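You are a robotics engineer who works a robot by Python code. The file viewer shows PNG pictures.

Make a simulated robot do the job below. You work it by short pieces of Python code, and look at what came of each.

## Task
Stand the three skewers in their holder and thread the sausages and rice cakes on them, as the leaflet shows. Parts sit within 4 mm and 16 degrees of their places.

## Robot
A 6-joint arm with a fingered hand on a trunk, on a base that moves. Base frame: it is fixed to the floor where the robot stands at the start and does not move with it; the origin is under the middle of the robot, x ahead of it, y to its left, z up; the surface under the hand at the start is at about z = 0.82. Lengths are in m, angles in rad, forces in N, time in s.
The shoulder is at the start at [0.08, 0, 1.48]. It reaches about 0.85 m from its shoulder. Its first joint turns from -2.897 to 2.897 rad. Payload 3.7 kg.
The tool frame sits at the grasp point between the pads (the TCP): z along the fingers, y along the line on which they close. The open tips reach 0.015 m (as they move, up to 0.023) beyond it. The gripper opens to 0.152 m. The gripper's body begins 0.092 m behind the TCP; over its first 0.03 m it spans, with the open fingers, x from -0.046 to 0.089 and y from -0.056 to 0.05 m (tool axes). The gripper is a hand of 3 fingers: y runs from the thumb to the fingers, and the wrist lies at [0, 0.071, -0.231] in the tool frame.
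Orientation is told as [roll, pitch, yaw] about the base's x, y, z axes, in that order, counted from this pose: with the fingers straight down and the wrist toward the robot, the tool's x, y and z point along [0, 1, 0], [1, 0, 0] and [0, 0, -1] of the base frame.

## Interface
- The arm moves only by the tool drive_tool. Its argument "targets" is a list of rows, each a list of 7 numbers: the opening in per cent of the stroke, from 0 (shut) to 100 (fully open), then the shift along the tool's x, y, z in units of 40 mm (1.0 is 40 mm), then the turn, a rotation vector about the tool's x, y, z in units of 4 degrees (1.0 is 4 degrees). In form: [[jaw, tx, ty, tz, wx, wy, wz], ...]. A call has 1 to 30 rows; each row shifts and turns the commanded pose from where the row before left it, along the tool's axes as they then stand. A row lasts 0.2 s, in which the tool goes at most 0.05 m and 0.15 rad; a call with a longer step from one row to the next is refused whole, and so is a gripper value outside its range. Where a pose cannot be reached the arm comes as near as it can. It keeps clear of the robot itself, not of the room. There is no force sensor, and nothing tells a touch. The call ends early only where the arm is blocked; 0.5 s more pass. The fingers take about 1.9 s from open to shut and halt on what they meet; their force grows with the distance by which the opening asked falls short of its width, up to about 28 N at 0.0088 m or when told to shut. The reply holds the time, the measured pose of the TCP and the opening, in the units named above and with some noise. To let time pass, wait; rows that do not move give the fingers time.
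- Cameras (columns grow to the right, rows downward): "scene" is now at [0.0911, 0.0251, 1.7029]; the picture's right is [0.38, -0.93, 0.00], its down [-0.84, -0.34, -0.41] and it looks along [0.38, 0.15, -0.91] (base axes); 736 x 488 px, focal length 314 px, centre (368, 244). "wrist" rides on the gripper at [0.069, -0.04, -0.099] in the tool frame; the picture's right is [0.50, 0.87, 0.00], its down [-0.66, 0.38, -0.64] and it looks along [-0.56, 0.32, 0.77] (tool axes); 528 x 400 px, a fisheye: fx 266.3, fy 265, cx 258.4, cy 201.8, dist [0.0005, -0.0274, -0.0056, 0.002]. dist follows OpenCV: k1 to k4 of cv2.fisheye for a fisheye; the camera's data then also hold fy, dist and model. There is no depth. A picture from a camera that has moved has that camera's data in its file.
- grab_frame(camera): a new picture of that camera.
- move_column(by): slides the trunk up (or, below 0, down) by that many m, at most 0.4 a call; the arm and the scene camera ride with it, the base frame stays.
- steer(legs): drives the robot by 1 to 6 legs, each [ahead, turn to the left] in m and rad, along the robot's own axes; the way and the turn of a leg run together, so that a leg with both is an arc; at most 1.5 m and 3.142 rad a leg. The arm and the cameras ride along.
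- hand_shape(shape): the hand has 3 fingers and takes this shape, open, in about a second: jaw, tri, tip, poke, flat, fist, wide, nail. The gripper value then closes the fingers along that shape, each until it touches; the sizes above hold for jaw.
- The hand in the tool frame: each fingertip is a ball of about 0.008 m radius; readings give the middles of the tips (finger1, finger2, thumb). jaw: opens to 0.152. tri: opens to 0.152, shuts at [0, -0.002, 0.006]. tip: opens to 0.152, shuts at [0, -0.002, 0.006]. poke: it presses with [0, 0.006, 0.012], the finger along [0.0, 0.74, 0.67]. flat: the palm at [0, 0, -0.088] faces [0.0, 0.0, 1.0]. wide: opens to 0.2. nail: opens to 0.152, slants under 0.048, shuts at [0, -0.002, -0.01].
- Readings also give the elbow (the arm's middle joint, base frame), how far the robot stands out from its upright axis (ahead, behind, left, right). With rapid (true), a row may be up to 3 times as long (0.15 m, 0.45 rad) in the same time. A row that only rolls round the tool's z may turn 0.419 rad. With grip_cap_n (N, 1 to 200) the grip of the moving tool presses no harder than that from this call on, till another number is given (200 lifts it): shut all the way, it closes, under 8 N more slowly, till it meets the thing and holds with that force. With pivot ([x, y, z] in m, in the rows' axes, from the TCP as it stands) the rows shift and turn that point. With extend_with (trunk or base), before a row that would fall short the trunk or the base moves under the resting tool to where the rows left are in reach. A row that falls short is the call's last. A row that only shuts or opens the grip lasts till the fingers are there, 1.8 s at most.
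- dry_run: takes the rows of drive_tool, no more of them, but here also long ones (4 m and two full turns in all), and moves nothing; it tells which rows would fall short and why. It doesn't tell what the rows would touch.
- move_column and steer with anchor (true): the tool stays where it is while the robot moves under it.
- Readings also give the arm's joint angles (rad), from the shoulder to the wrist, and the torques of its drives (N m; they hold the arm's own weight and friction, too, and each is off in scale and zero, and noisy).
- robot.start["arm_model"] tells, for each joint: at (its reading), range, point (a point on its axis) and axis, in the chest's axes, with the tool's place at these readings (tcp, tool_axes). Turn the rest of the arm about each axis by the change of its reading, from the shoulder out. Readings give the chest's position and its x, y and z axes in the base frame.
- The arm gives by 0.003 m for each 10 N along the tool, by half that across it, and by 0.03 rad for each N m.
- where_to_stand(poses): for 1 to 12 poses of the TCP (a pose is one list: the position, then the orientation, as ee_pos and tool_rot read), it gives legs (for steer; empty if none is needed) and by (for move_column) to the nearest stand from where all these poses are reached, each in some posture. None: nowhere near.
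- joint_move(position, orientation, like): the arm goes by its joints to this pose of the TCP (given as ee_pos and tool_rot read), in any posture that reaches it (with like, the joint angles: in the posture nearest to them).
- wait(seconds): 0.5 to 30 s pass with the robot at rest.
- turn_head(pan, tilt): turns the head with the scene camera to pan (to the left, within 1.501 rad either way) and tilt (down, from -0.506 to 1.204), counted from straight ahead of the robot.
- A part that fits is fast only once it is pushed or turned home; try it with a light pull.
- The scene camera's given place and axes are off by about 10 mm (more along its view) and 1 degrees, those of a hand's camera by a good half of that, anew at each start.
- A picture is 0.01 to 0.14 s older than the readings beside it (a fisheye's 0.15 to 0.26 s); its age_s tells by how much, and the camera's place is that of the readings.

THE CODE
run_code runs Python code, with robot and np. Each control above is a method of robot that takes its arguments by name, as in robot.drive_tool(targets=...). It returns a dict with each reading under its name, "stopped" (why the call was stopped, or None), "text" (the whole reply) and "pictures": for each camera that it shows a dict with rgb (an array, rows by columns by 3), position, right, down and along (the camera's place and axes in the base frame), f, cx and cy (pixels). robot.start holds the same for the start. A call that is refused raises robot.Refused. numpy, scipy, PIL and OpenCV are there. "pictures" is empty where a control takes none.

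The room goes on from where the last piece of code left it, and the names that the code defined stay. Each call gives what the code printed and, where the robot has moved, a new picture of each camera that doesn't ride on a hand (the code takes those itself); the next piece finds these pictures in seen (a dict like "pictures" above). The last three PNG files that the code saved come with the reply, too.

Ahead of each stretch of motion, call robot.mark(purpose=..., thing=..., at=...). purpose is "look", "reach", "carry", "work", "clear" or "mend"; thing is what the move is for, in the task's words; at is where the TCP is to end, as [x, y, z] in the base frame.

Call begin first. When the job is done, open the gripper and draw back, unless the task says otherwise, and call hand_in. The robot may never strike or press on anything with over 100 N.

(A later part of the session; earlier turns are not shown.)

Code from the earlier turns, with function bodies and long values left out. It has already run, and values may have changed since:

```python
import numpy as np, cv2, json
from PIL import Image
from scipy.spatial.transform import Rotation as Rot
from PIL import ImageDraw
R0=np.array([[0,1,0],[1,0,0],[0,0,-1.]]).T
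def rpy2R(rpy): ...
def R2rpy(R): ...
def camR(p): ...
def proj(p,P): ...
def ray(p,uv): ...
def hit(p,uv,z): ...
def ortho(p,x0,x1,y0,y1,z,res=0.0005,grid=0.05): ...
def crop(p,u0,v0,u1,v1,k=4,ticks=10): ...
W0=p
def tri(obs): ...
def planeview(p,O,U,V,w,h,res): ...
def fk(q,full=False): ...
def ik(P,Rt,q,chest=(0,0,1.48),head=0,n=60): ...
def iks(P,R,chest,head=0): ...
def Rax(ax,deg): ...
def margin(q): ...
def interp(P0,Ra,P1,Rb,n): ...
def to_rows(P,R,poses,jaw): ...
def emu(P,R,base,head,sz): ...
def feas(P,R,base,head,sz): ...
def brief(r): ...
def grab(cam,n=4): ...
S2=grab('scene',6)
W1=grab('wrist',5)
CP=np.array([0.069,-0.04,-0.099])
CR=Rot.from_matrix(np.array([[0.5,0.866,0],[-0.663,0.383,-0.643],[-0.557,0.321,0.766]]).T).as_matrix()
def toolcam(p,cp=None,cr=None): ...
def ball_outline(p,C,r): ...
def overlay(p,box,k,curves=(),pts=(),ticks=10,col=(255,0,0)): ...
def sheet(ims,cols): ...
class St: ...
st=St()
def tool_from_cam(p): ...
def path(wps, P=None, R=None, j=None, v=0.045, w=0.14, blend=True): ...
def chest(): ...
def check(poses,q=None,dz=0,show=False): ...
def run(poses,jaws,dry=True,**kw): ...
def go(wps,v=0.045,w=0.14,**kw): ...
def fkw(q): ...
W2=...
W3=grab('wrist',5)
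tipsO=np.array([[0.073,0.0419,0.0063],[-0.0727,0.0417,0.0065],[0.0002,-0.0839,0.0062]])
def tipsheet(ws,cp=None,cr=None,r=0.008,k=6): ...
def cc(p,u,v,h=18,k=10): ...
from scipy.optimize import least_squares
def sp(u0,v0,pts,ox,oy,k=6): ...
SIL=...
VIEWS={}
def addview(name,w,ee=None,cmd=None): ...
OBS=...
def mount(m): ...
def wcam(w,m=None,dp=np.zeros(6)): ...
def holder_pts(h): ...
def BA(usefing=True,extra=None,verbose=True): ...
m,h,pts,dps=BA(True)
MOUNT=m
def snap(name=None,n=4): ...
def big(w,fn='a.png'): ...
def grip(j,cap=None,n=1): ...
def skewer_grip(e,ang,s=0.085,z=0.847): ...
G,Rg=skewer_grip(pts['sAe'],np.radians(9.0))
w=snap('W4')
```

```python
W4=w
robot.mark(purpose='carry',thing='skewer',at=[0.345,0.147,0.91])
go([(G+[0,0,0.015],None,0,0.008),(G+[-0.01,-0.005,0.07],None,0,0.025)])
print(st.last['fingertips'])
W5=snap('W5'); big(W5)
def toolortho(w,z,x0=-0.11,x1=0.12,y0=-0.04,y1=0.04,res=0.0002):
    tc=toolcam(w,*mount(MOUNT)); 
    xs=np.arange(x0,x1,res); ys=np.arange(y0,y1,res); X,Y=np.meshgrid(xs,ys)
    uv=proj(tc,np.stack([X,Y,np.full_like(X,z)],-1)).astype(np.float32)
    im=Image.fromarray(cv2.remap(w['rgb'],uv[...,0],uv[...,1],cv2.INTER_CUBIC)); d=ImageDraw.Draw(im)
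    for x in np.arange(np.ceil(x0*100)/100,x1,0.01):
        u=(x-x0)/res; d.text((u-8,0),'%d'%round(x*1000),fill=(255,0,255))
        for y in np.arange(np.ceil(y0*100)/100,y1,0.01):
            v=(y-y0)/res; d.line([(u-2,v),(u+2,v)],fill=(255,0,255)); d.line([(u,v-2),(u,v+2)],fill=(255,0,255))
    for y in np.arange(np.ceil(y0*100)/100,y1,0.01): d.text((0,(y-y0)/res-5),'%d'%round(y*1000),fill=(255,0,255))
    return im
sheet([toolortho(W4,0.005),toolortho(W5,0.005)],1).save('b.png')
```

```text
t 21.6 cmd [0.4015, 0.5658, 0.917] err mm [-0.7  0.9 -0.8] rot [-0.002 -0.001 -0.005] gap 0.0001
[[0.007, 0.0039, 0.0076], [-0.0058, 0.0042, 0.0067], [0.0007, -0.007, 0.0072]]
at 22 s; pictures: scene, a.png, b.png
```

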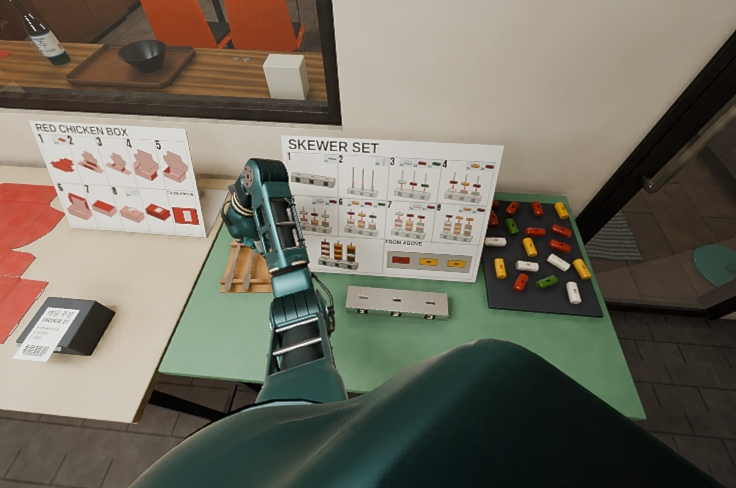

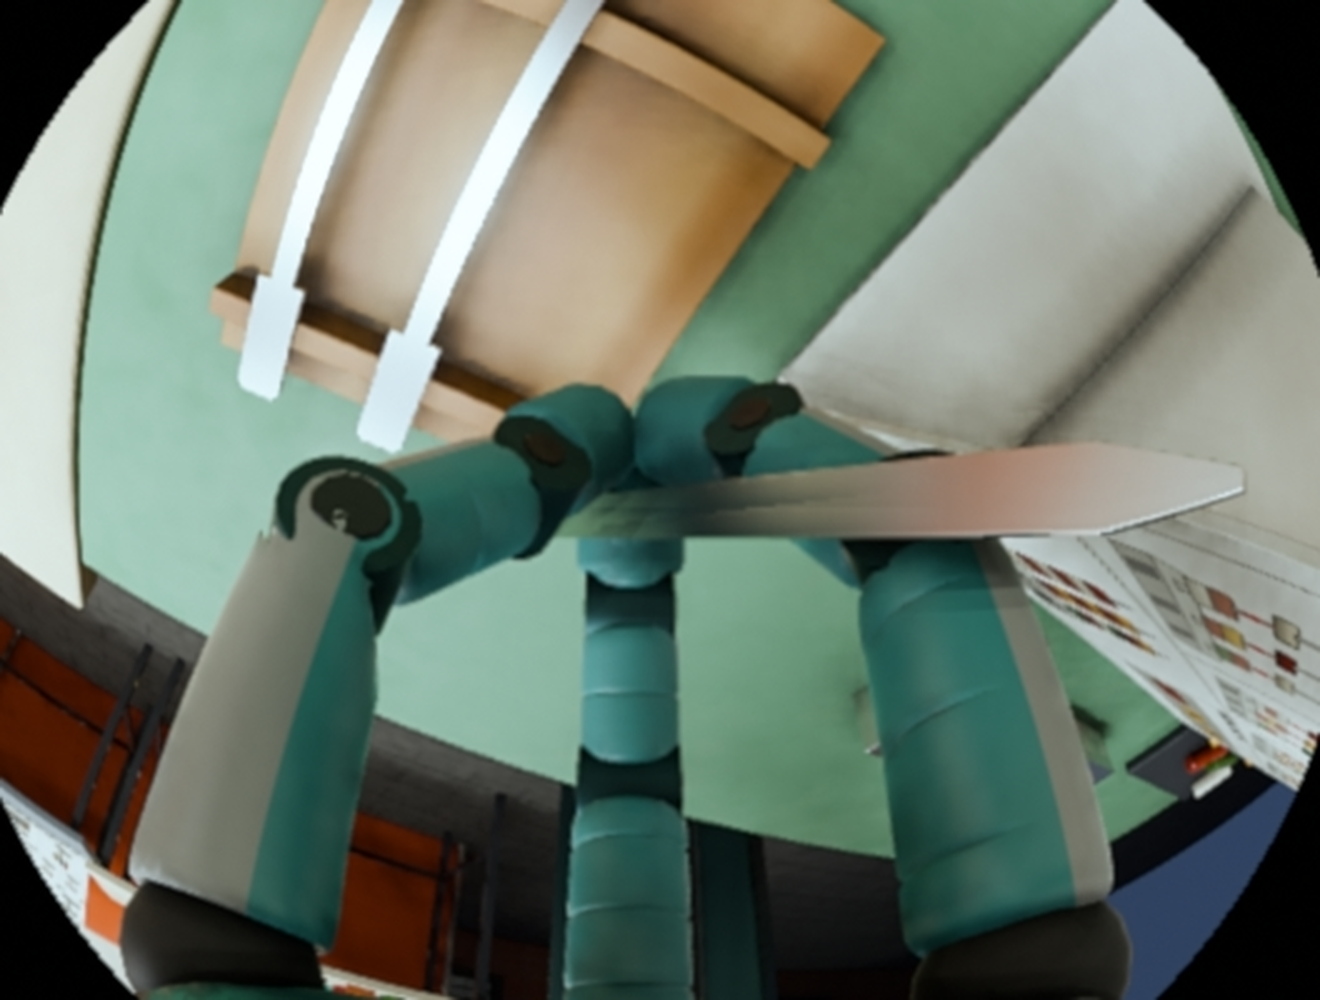

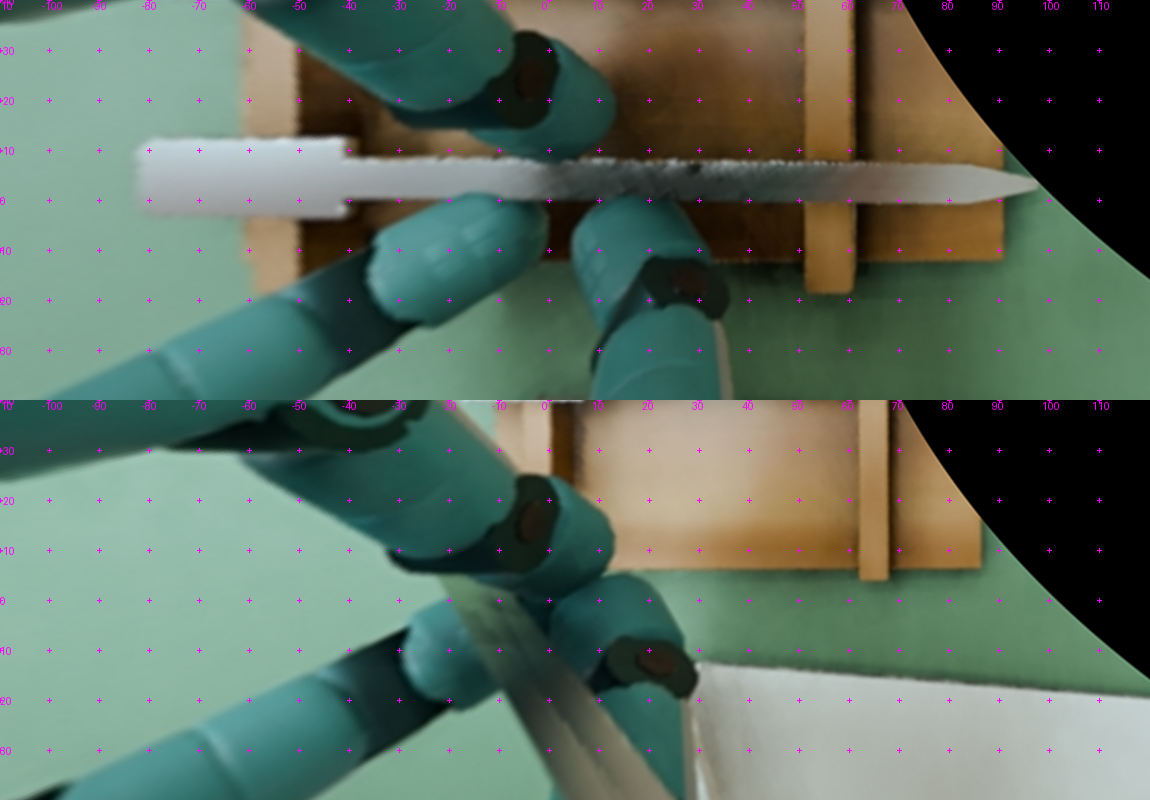

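```python
S3=grab('scene',6)
crop(S3,200,170,320,310,7).save('a.png')
W5b=snap('W5b')
g=W5b.copy(); g['rgb']=(255*(W5b['rgb']/255.)**0.7).astype(np.uint8)
crop(g,100,140,510,270,3.5 if False else 3,20).save('b.png')
crop(g,130,150,300,260,8).save('c.png')
print(np.abs(W5b['rgb'].astype(float)-W5['rgb']).max())
```

```text
9.0
at 22 s; pictures: a.png, b.png, c.png
```

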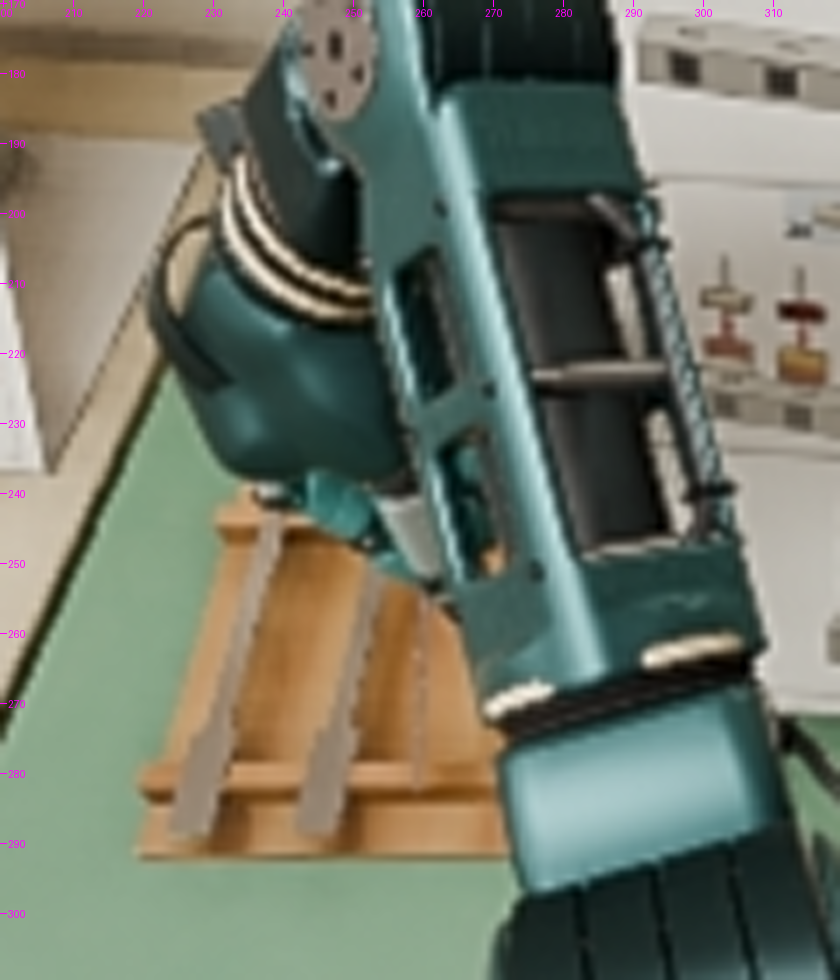

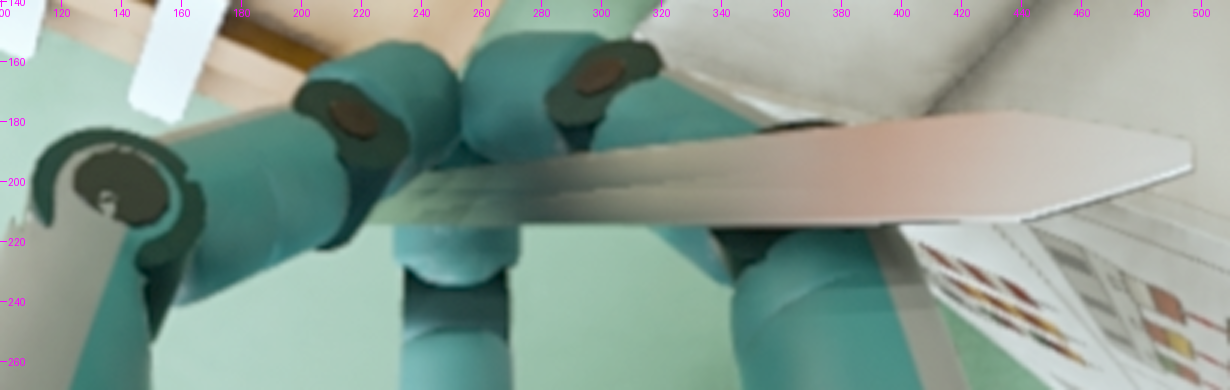

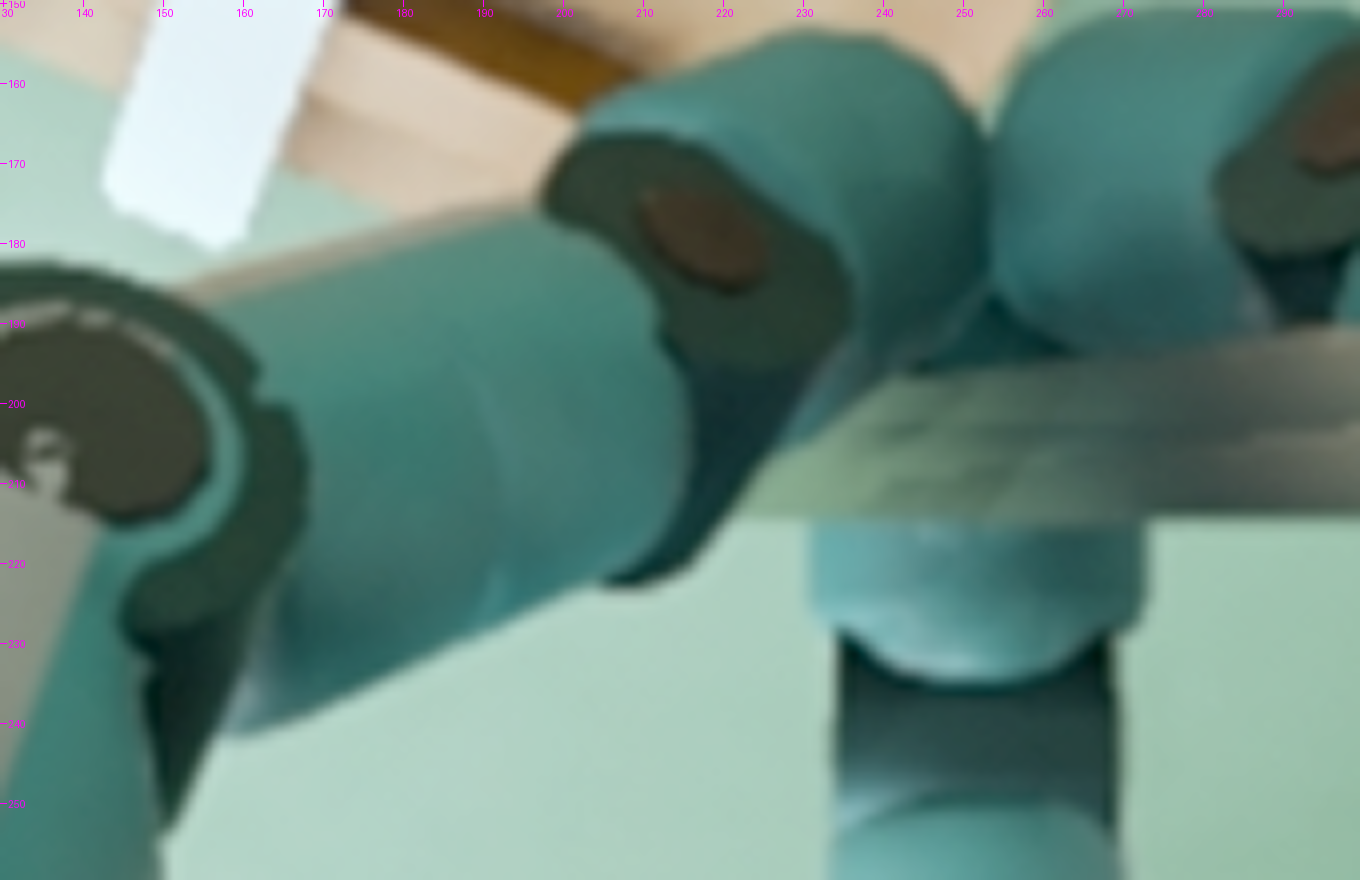

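```python
# scene camera correction from known points
def scam(p,m):
    R=camR(p); q=dict(p); q['position']=p['position']+R@m[:3]; q['right'],q['down'],q['along']=(R@Rot.from_rotvec(m[3:]).as_matrix()).T; return q
sheet([cc(S2,235,280),cc(S2,270,282),cc(S2,275,243),cc(S2,292,270),cc(S2,358,298),cc(S2,440,303),cc(S2,397,302),cc(S2,243,240)],4).save('a.png')
tc=toolcam(W5,*mount(MOUNT))
def skm(x,a,b): # a along from the handle end, b across
    R=Rot.from_rotvec(x[3:]).as_matrix(); return x[:3]+np.outer(np.atleast_1d(a)-0.181,R[:,0])+np.outer(np.atleast_1d(b),R[:,1])
wc5=wcam(W5)
e0=proj(S3,pts['sCe']); print('scene offset',np.array([226.7,288.8])-e0)
off=np.array([226.7,288.8])-e0
def f(x):
    r=[(proj(tc,skm(x,[0.181,0.166,0.166],[0,0.0041,-0.0041]))-[[497,191.5],[437,176.5],[439,212.5]]).ravel()/[1,1,3,.7,3,.7]]
    for b,uvs in ((0.0041,[(245,196),(290,190.7),(350,183.7)]),(-0.0041,[(225,214),(270,214.3),(350,213.8)])):
        A=skm(x,[0.06,0.16],[b,b])-tc['position']; n=np.cross(A[0],A[1]); n/=np.linalg.norm(n); r.append(ray(tc,uvs)@n*266/0.7)
    Pw=W5['P']+W5['R']@skm(x,0,0)[0]; r.append((proj(S3,Pw)+off-[259,281.7])/1.0)
    return np.concatenate(r)
best=None
for k in range(30):
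    x0=np.r_[0.05,0.02,-0.07,Rot.random(random_state=k).as_rotvec()]
    s=least_squares(f,x0,x_scale=0.01)
    if best is None or s.cost<best.cost: best=s
x=best.x; Rs=Rot.from_rotvec(x[3:]).as_matrix(); print(best.cost,best.fun.round(1)); print('tip',x[:3],'axis',Rs[:,0],'across',Rs[:,1],'normal',Rs[:,2])
for a in (0,0.041,0.08,0.1,0.181): print(a,skm(x,a,0),W5['P']+W5['R']@skm(x,a,0)[0])
print(W5['tips'],st.last['finger_gap'])
SKX=x
```

```text
scene offset [ 4.925 -5.708]
2.593143925821786 [-0.  -0.6 -0.4 -0.8 -0.2  0.4 -0.1 -0.5 -1.3  0.6  0.6 -0.  -0.6 -0.8]
tip [ 0.07   0.018 -0.064] axis [ 0.757  0.17  -0.631] across [ 0.625 -0.469  0.624] normal [-0.19  -0.867 -0.461]
0 [[-0.067 -0.013  0.05 ]] [0.333 0.568 0.867]
0.041 [[-0.036 -0.006  0.024]] [0.365 0.566 0.893]
0.08 [[-0.006  0.001 -0.001]] [0.395 0.564 0.917]
0.1 [[ 0.009  0.004 -0.013]] [0.41  0.563 0.93 ]
0.181 [[ 0.07   0.018 -0.064]] [0.473 0.559 0.981]
[[ 0.007  0.004  0.008]
 [-0.006  0.004  0.007]
 [ 0.001 -0.007  0.007]] 0.0001
at 22 s; pictures: a.png
```

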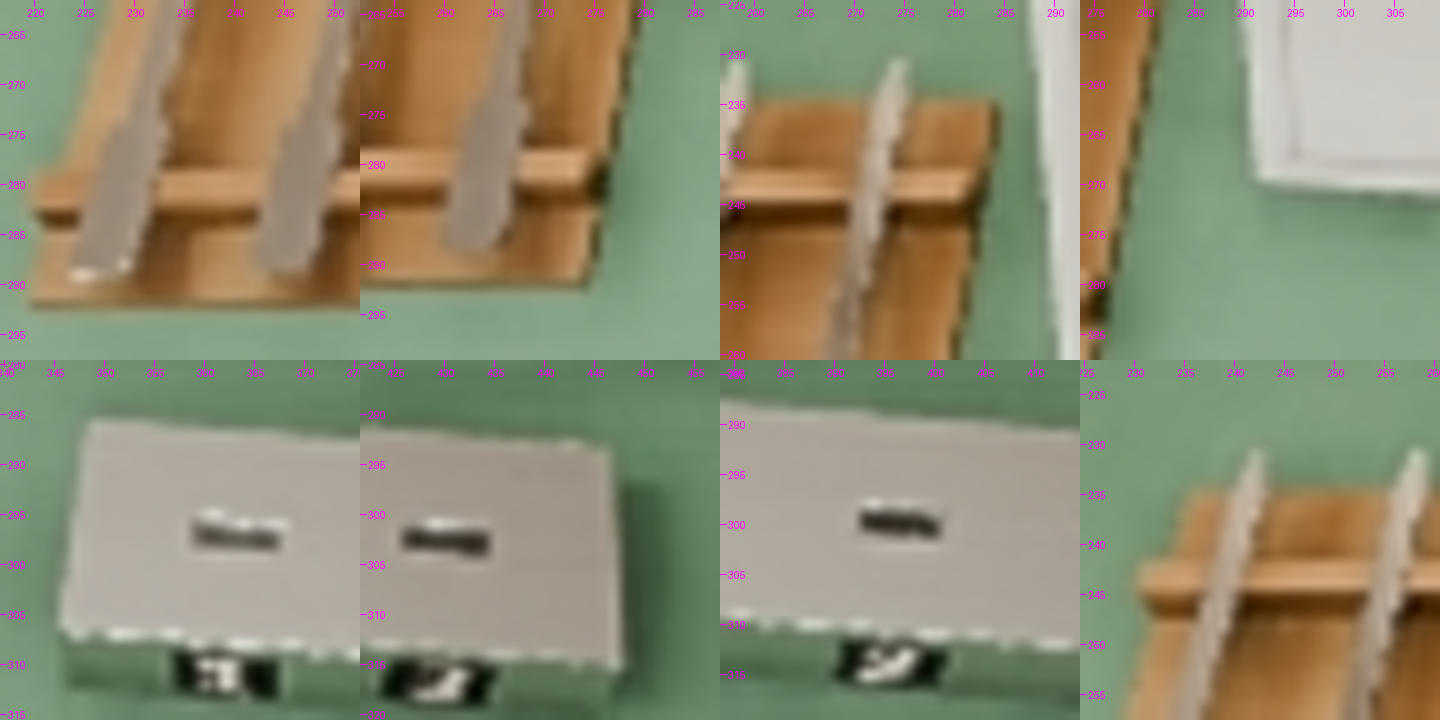

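```python
Rr=Rax('z',14-90)@R0
robot.mark(purpose='mend',thing='skewer',at=[0.404,0.577,0.848])
go([([0.394,0.576,0.890],Rr,0,0.008),([0.396,0.576,0.875],Rr,0,0.005),([0.404,0.577,0.848],Rr,0,0.005)],w=0.03)
print(st.last['fingertips'])
w=snap('W6'); big(w)
S3=grab('scene',4); crop(S3,200,200,320,310,8).save('b.png')
```

```text
t 24.7 cmd [0.404, 0.577, 0.848] err mm [ 0.1 -0.3 -0.4] rot [-0.004 -0.     0.001] gap 0.0001
[[0.007, 0.0039, 0.0076], [-0.0054, 0.0027, 0.0074], [-0.0005, -0.0048, 0.0071]]
at 25 s; pictures: scene, a.png, b.png
```

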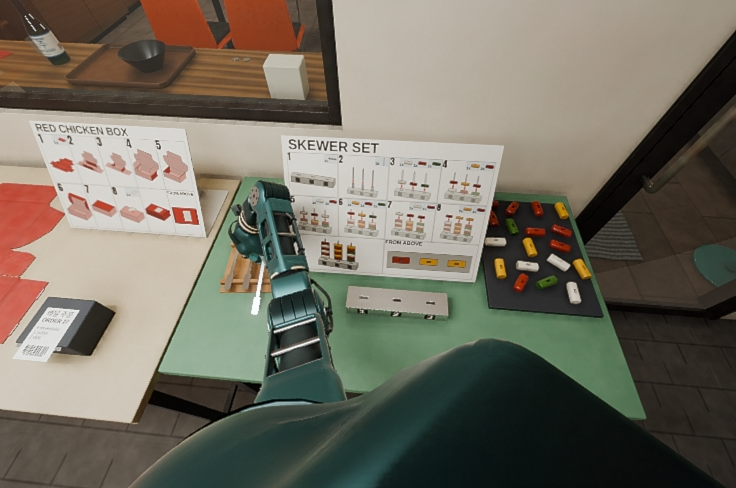

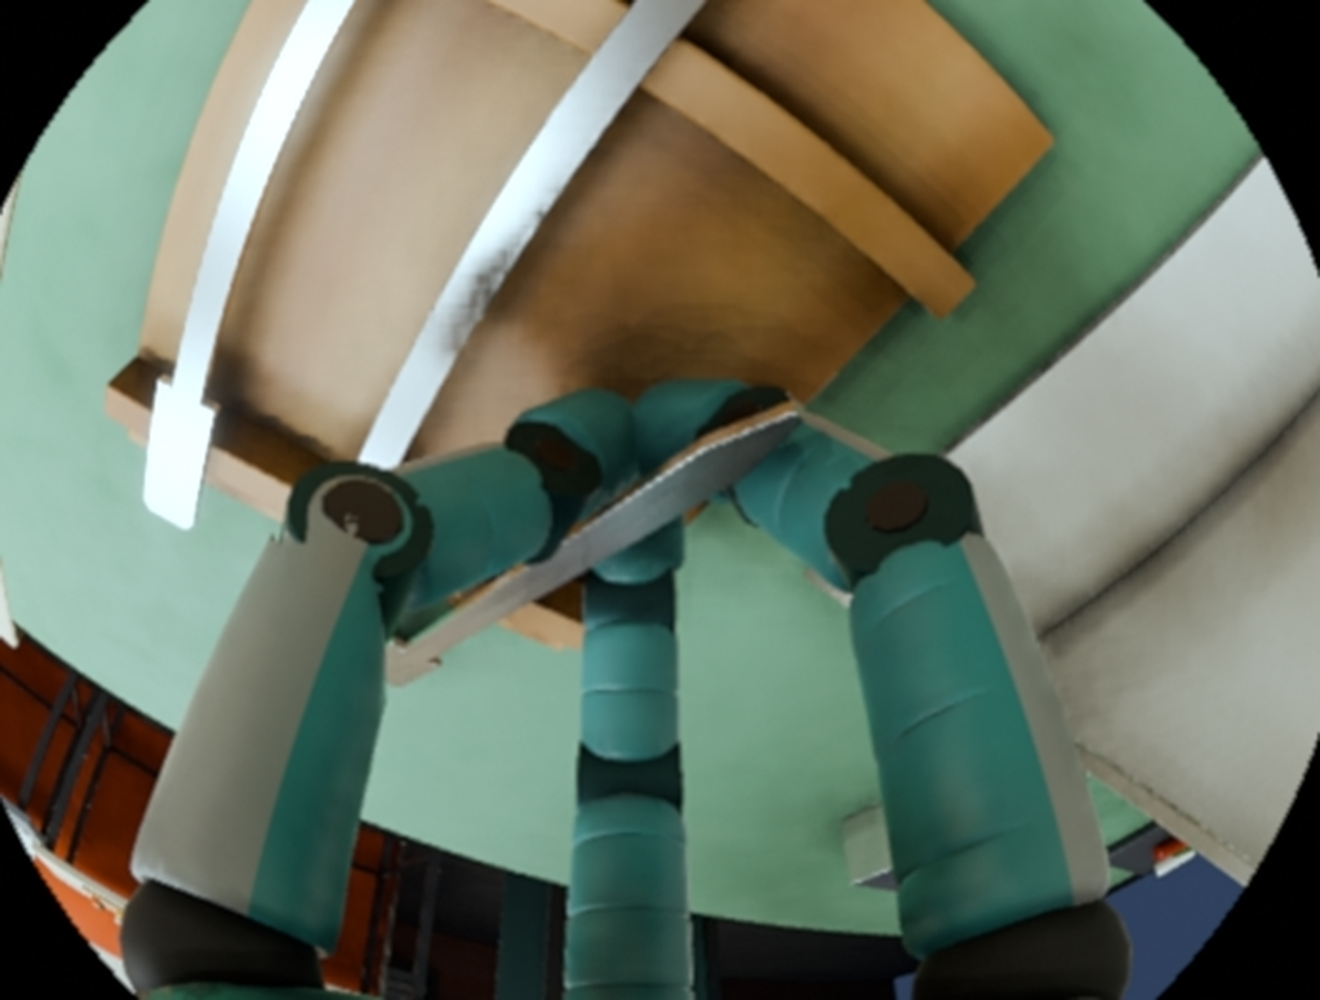

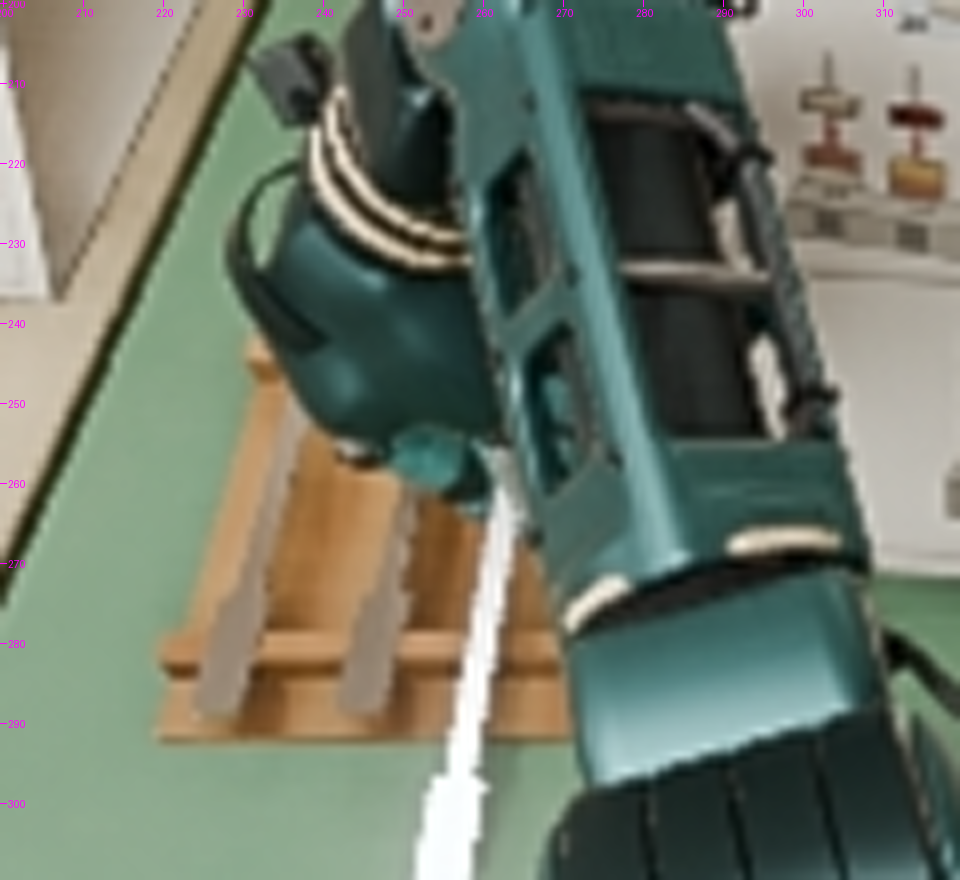

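```python
W6=w; S4=S3
g=W6.copy(); g['rgb']=(255*(W6['rgb']/255.)**0.75).astype(np.uint8)
crop(g,140,145,335,285,7).save('a.png')
crop(S4,235,255,285,325,14,5).save('b.png')
# scene camera mount from known points
SP={'sCe':(226.7,289.2),'sAe':(262.7,286.7),'sAt':(274.5,230.3),'bFR':(284.3,234.7),'bNR':(274.5,290),'bNL':(219,292.3),'lBL':(291.3,269.8),'hFL':(345.3,306.8),'hBL':(348.2,285.5),'hFR':(448,315.3),'hBR':(446.7,293.3),'h1':(363.3,296.8),'h2':(396.5,299.5),'h3':(430,302.4)}
def fs(m): return np.r_[(proj(scam(S2,m),np.array([pts[k] for k in SP]))-np.array(list(SP.values()))).ravel()/0.5,m[:3]/0.012,m[3:]/0.017]
s=least_squares(fs,np.zeros(6),x_scale=0.01); SM=s.x; print(SM,(s.fun[:-6]*.5).reshape(-1,2).round(1).tolist())
```

```text
[-0.007  0.003 -0.015 -0.013  0.004 -0.   ] [[-0.3, -0.8], [0.0, 1.3], [0.1, -0.1], [0.6, -0.1], [-0.2, 1.7], [0.1, -0.3], [-0.1, -0.9], [-0.1, -0.5], [-0.0, -0.4], [-0.1, -0.2], [-0.1, -0.1], [-0.1, 0.0], [0.1, 0.2], [0.2, 0.1]]
at 25 s; pictures: a.png, b.png
```

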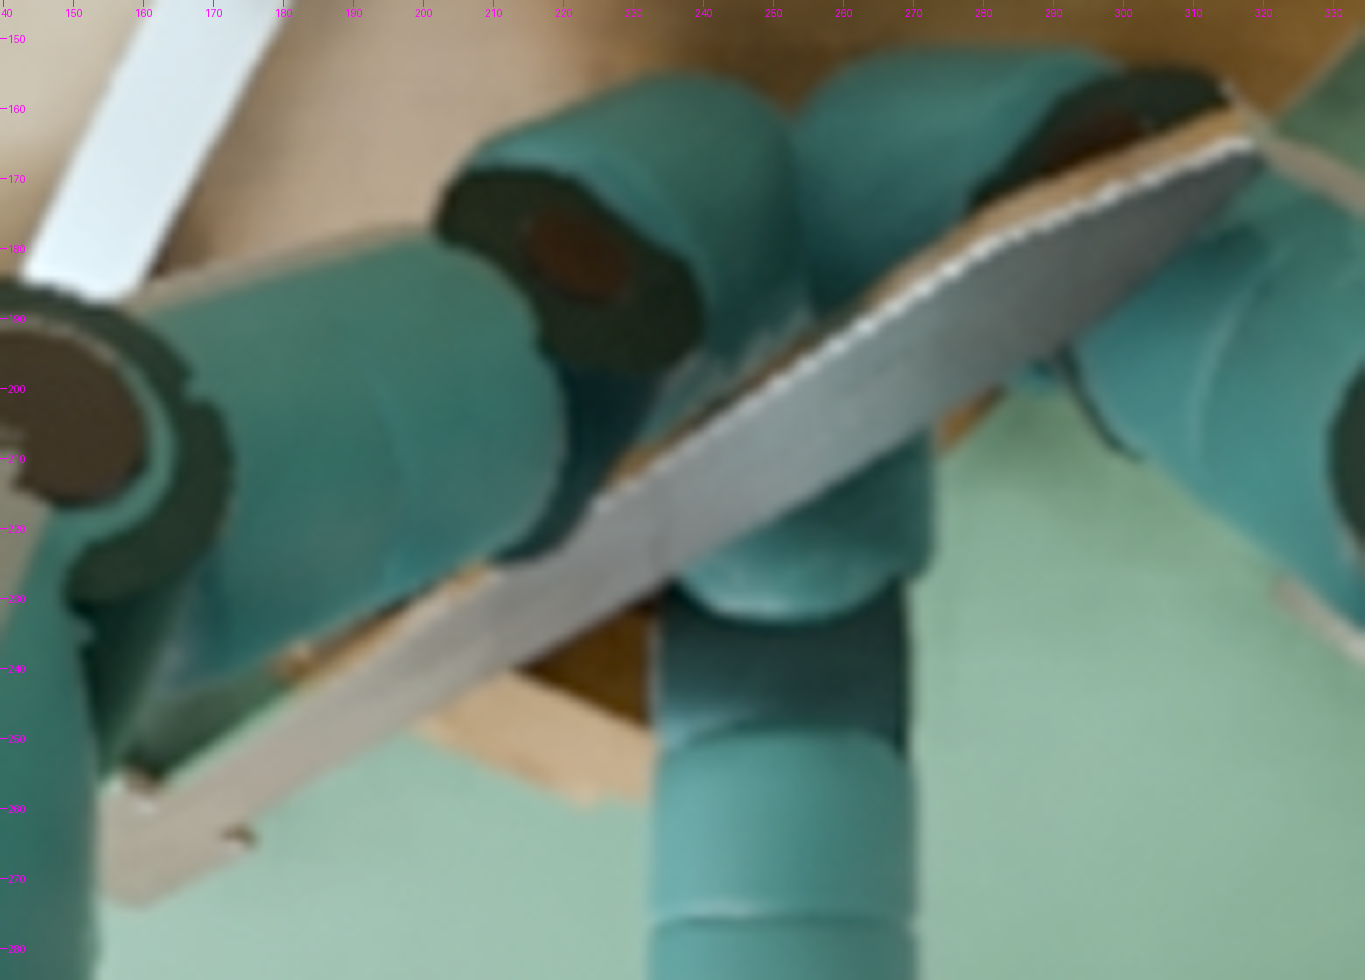

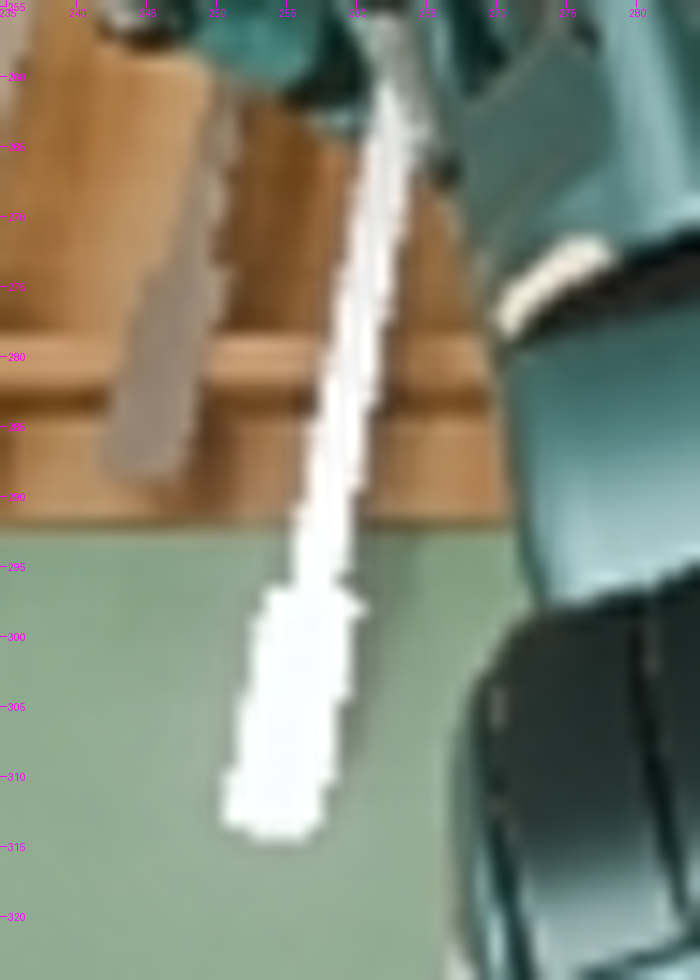

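```python
c6=wcam(W6); sc=scam(S4,SM)
def f(x):
    r=[(proj(c6,skm(x,[0.181,0.166,0.166,0.0415,0.0415],[0,0.0041,-0.0041,0.0079,-0.0079]))-[[318.8,166.8],[280.5,179.7],[288,197],[157.5,257.5],[175.5,265.5]]).ravel()/[1,1,2,1,3,1.5,1.5,1.5,1,1]]
    for b,uvs in ((0.0041,[(250,199.7),(226,216.5),(190,240.5)]),(-0.0041,[(272,205.5),(235,227.5),(200,248.5)])):
        A=skm(x,[0.06,0.16],[b,b])-c6['position']; n=np.cross(A[0],A[1]); n/=np.linalg.norm(n); r.append(ray(c6,uvs)@n*266/0.7)
    r.append(((proj(sc,skm(x,[0,0.0415],[0,0]))-[[254,314],[256.7,297]])/1.0).ravel())
    return np.concatenate(r)
best=None
for k in range(30):
    s=least_squares(f,np.r_[0.425,0.575,0.865,Rot.random(random_state=k).as_rotvec()],x_scale=0.01)
    if best is None or s.cost<best.cost: best=s
x=best.x; Rs=Rot.from_rotvec(x[3:]).as_matrix(); print(best.cost,best.fun.round(1)); print('tip',x[:3],'axis',Rs[:,0],'across',Rs[:,1],'normal',Rs[:,2])
for a in (0,0.041,0.078,0.095,0.12,0.15,0.181): print(a,skm(x,a,0),W6['R'].T@(skm(x,a,0)[0]-W6['P']))
```

```text
10.26582528153814 [-0.5  0.4 -0.9  0.9  2.4 -2.9 -0.4 -0.4  0.4  1.1 -0.1  0.8  0.5 -1.  -0.4  0.6  0.2 -0.   0.6  0. ]
tip [0.439 0.58  0.869] axis [0.958 0.074 0.276] across [-0.071  0.997 -0.023] normal [-0.277  0.002  0.961]
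0 [[0.266 0.566 0.819]] [-0.136 -0.024  0.028]
0.041 [[0.305 0.569 0.831]] [-0.097 -0.017  0.017]
0.078 [[0.341 0.572 0.841]] [-0.062 -0.011  0.007]
0.095 [[0.357 0.573 0.845]] [-0.046 -0.008  0.002]
0.12 [[0.381 0.575 0.852]] [-0.022 -0.004 -0.005]
0.15 [[0.41  0.577 0.861]] [ 0.006  0.001 -0.013]
0.181 [[0.439 0.58  0.869]] [ 0.035  0.006 -0.022]
at 25 s; pictures: none, as the robot has not moved
```

```python
def pose_sk(yaw,pitch=0,roll=0):
    # tool x along the skewer (yaw, pitch up), roll>0: fingers low, thumb high
    return Rax('z',yaw)@Rax('y',-pitch)@Rax('x',roll)@Rax('z',-90)@R0
print(pose_sk(0,0,25).T)
robot.mark(purpose='mend',thing='skewer',at=[0.397,0.573,0.858])
poses=[(st.P,st.R)]*4; run(poses,[5,10,15,20],dry=False)
R1=pose_sk(5,11); P1=np.array([0.397,0.5715,0.858])
go([(P1,R1,22,0.005)],w=0.06)
w=snap('W7'); W7=w; big(w); print(st.last['fingertips'])
S5=grab('scene',4); crop(S5,200,220,320,330,8).save('b.png')
```

```text
[[ 1.     0.     0.   ]
 [ 0.    -0.906 -0.423]
 [ 0.     0.423 -0.906]]
t 26.7 cmd [0.404, 0.577, 0.848] err mm [-0.2 -0.4 -0.4] rot [-0.004 -0.     0.001] gap 0.0292
t 28.1 cmd [0.397, 0.5715, 0.858] err mm [0.3 0.1 0.6] rot [ 0.    -0.002  0.001] gap 0.0319
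[[0.021, 0.0124, 0.0058], [-0.0207, 0.0122, 0.0055], [0.0005, -0.0253, 0.0052]]
at 28 s; pictures: scene, a.png, b.png
```

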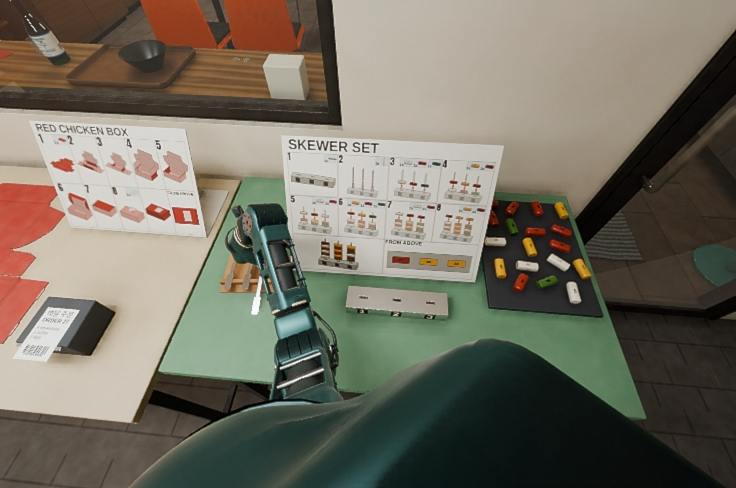

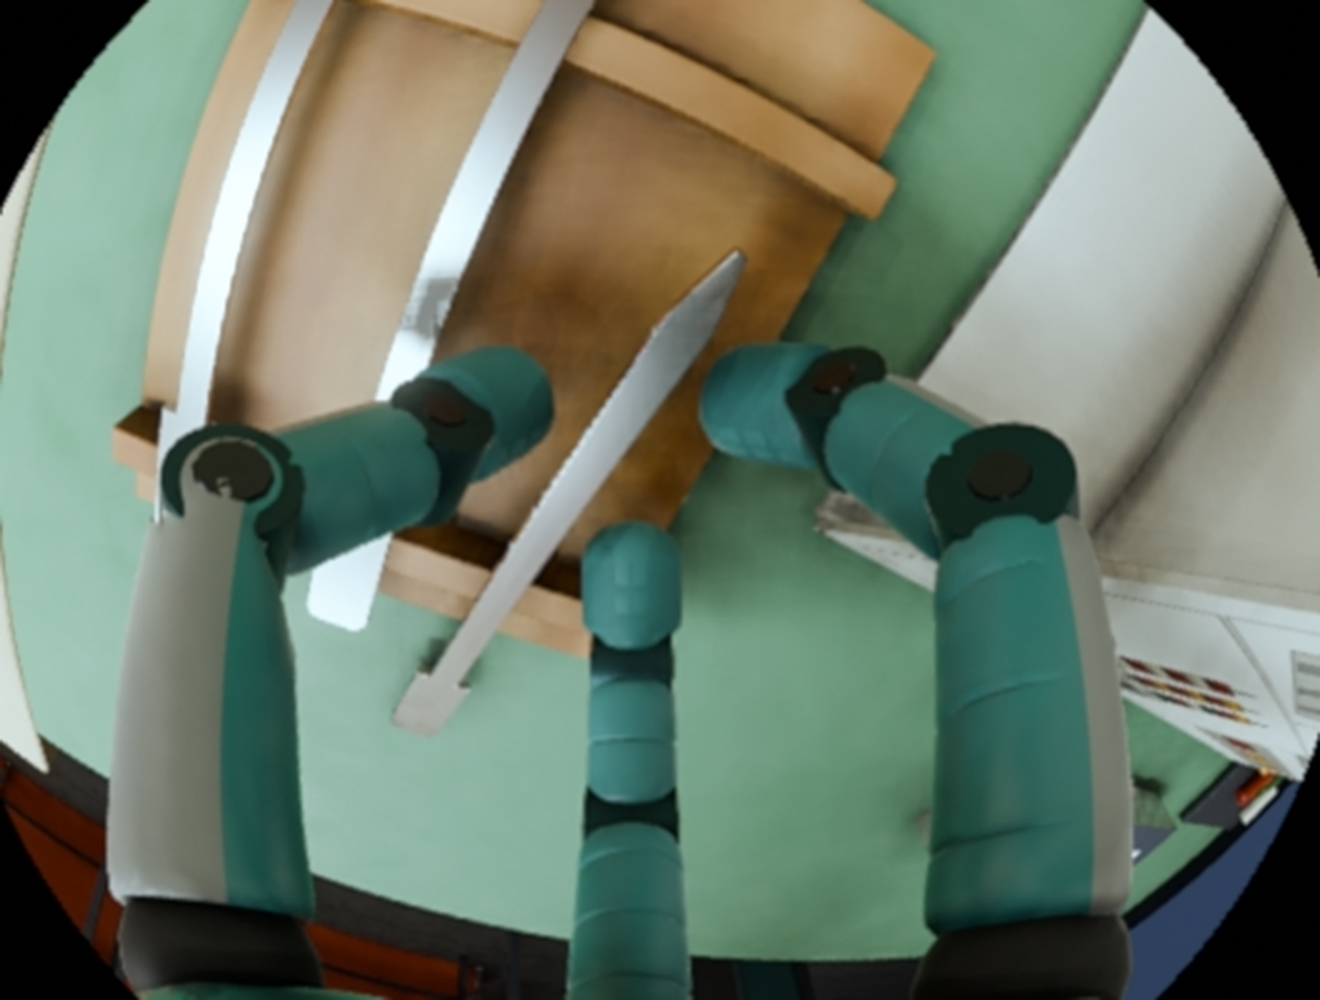

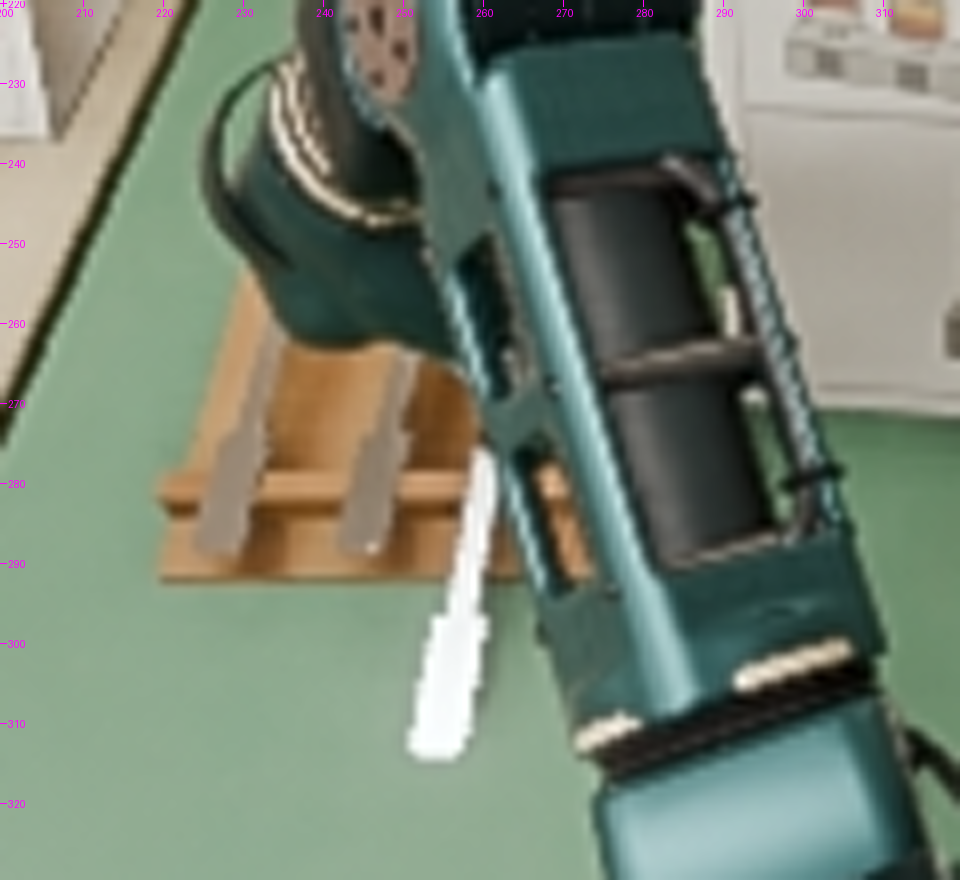

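```python
def predsheet(items,h=12,k=10,cols=6):
    ims=[]
    for v,n in items:
        w=VIEWS[v]; uv=proj(wcam(w),pts[n]); u,vv=np.round(uv).astype(int); u0,v0=max(0,u-h),max(0,vv-h)
        im=overlay(w,(u0,v0,u0+2*h,v0+2*h),k,pts=[uv],ticks=5); ImageDraw.Draw(im).text((30,2*h*k-14),'%s %s %.1f %.1f'%(v,n,*uv),fill=(255,255,0)); ims.append(im)
    return sheet(ims,cols)
predsheet([(v,n) for v in ('W4','W5','W6','W7') for n in ('bFR','rFa','rFb','rNLa','sC2','lBL')]).save('a.png')
sheet([cc(W7,294,108),cc(W7,268,140),cc(W7,175,275),cc(W7,166,288)],4).save('b.png')
```

```text
at 28 s; pictures: a.png, b.png
```

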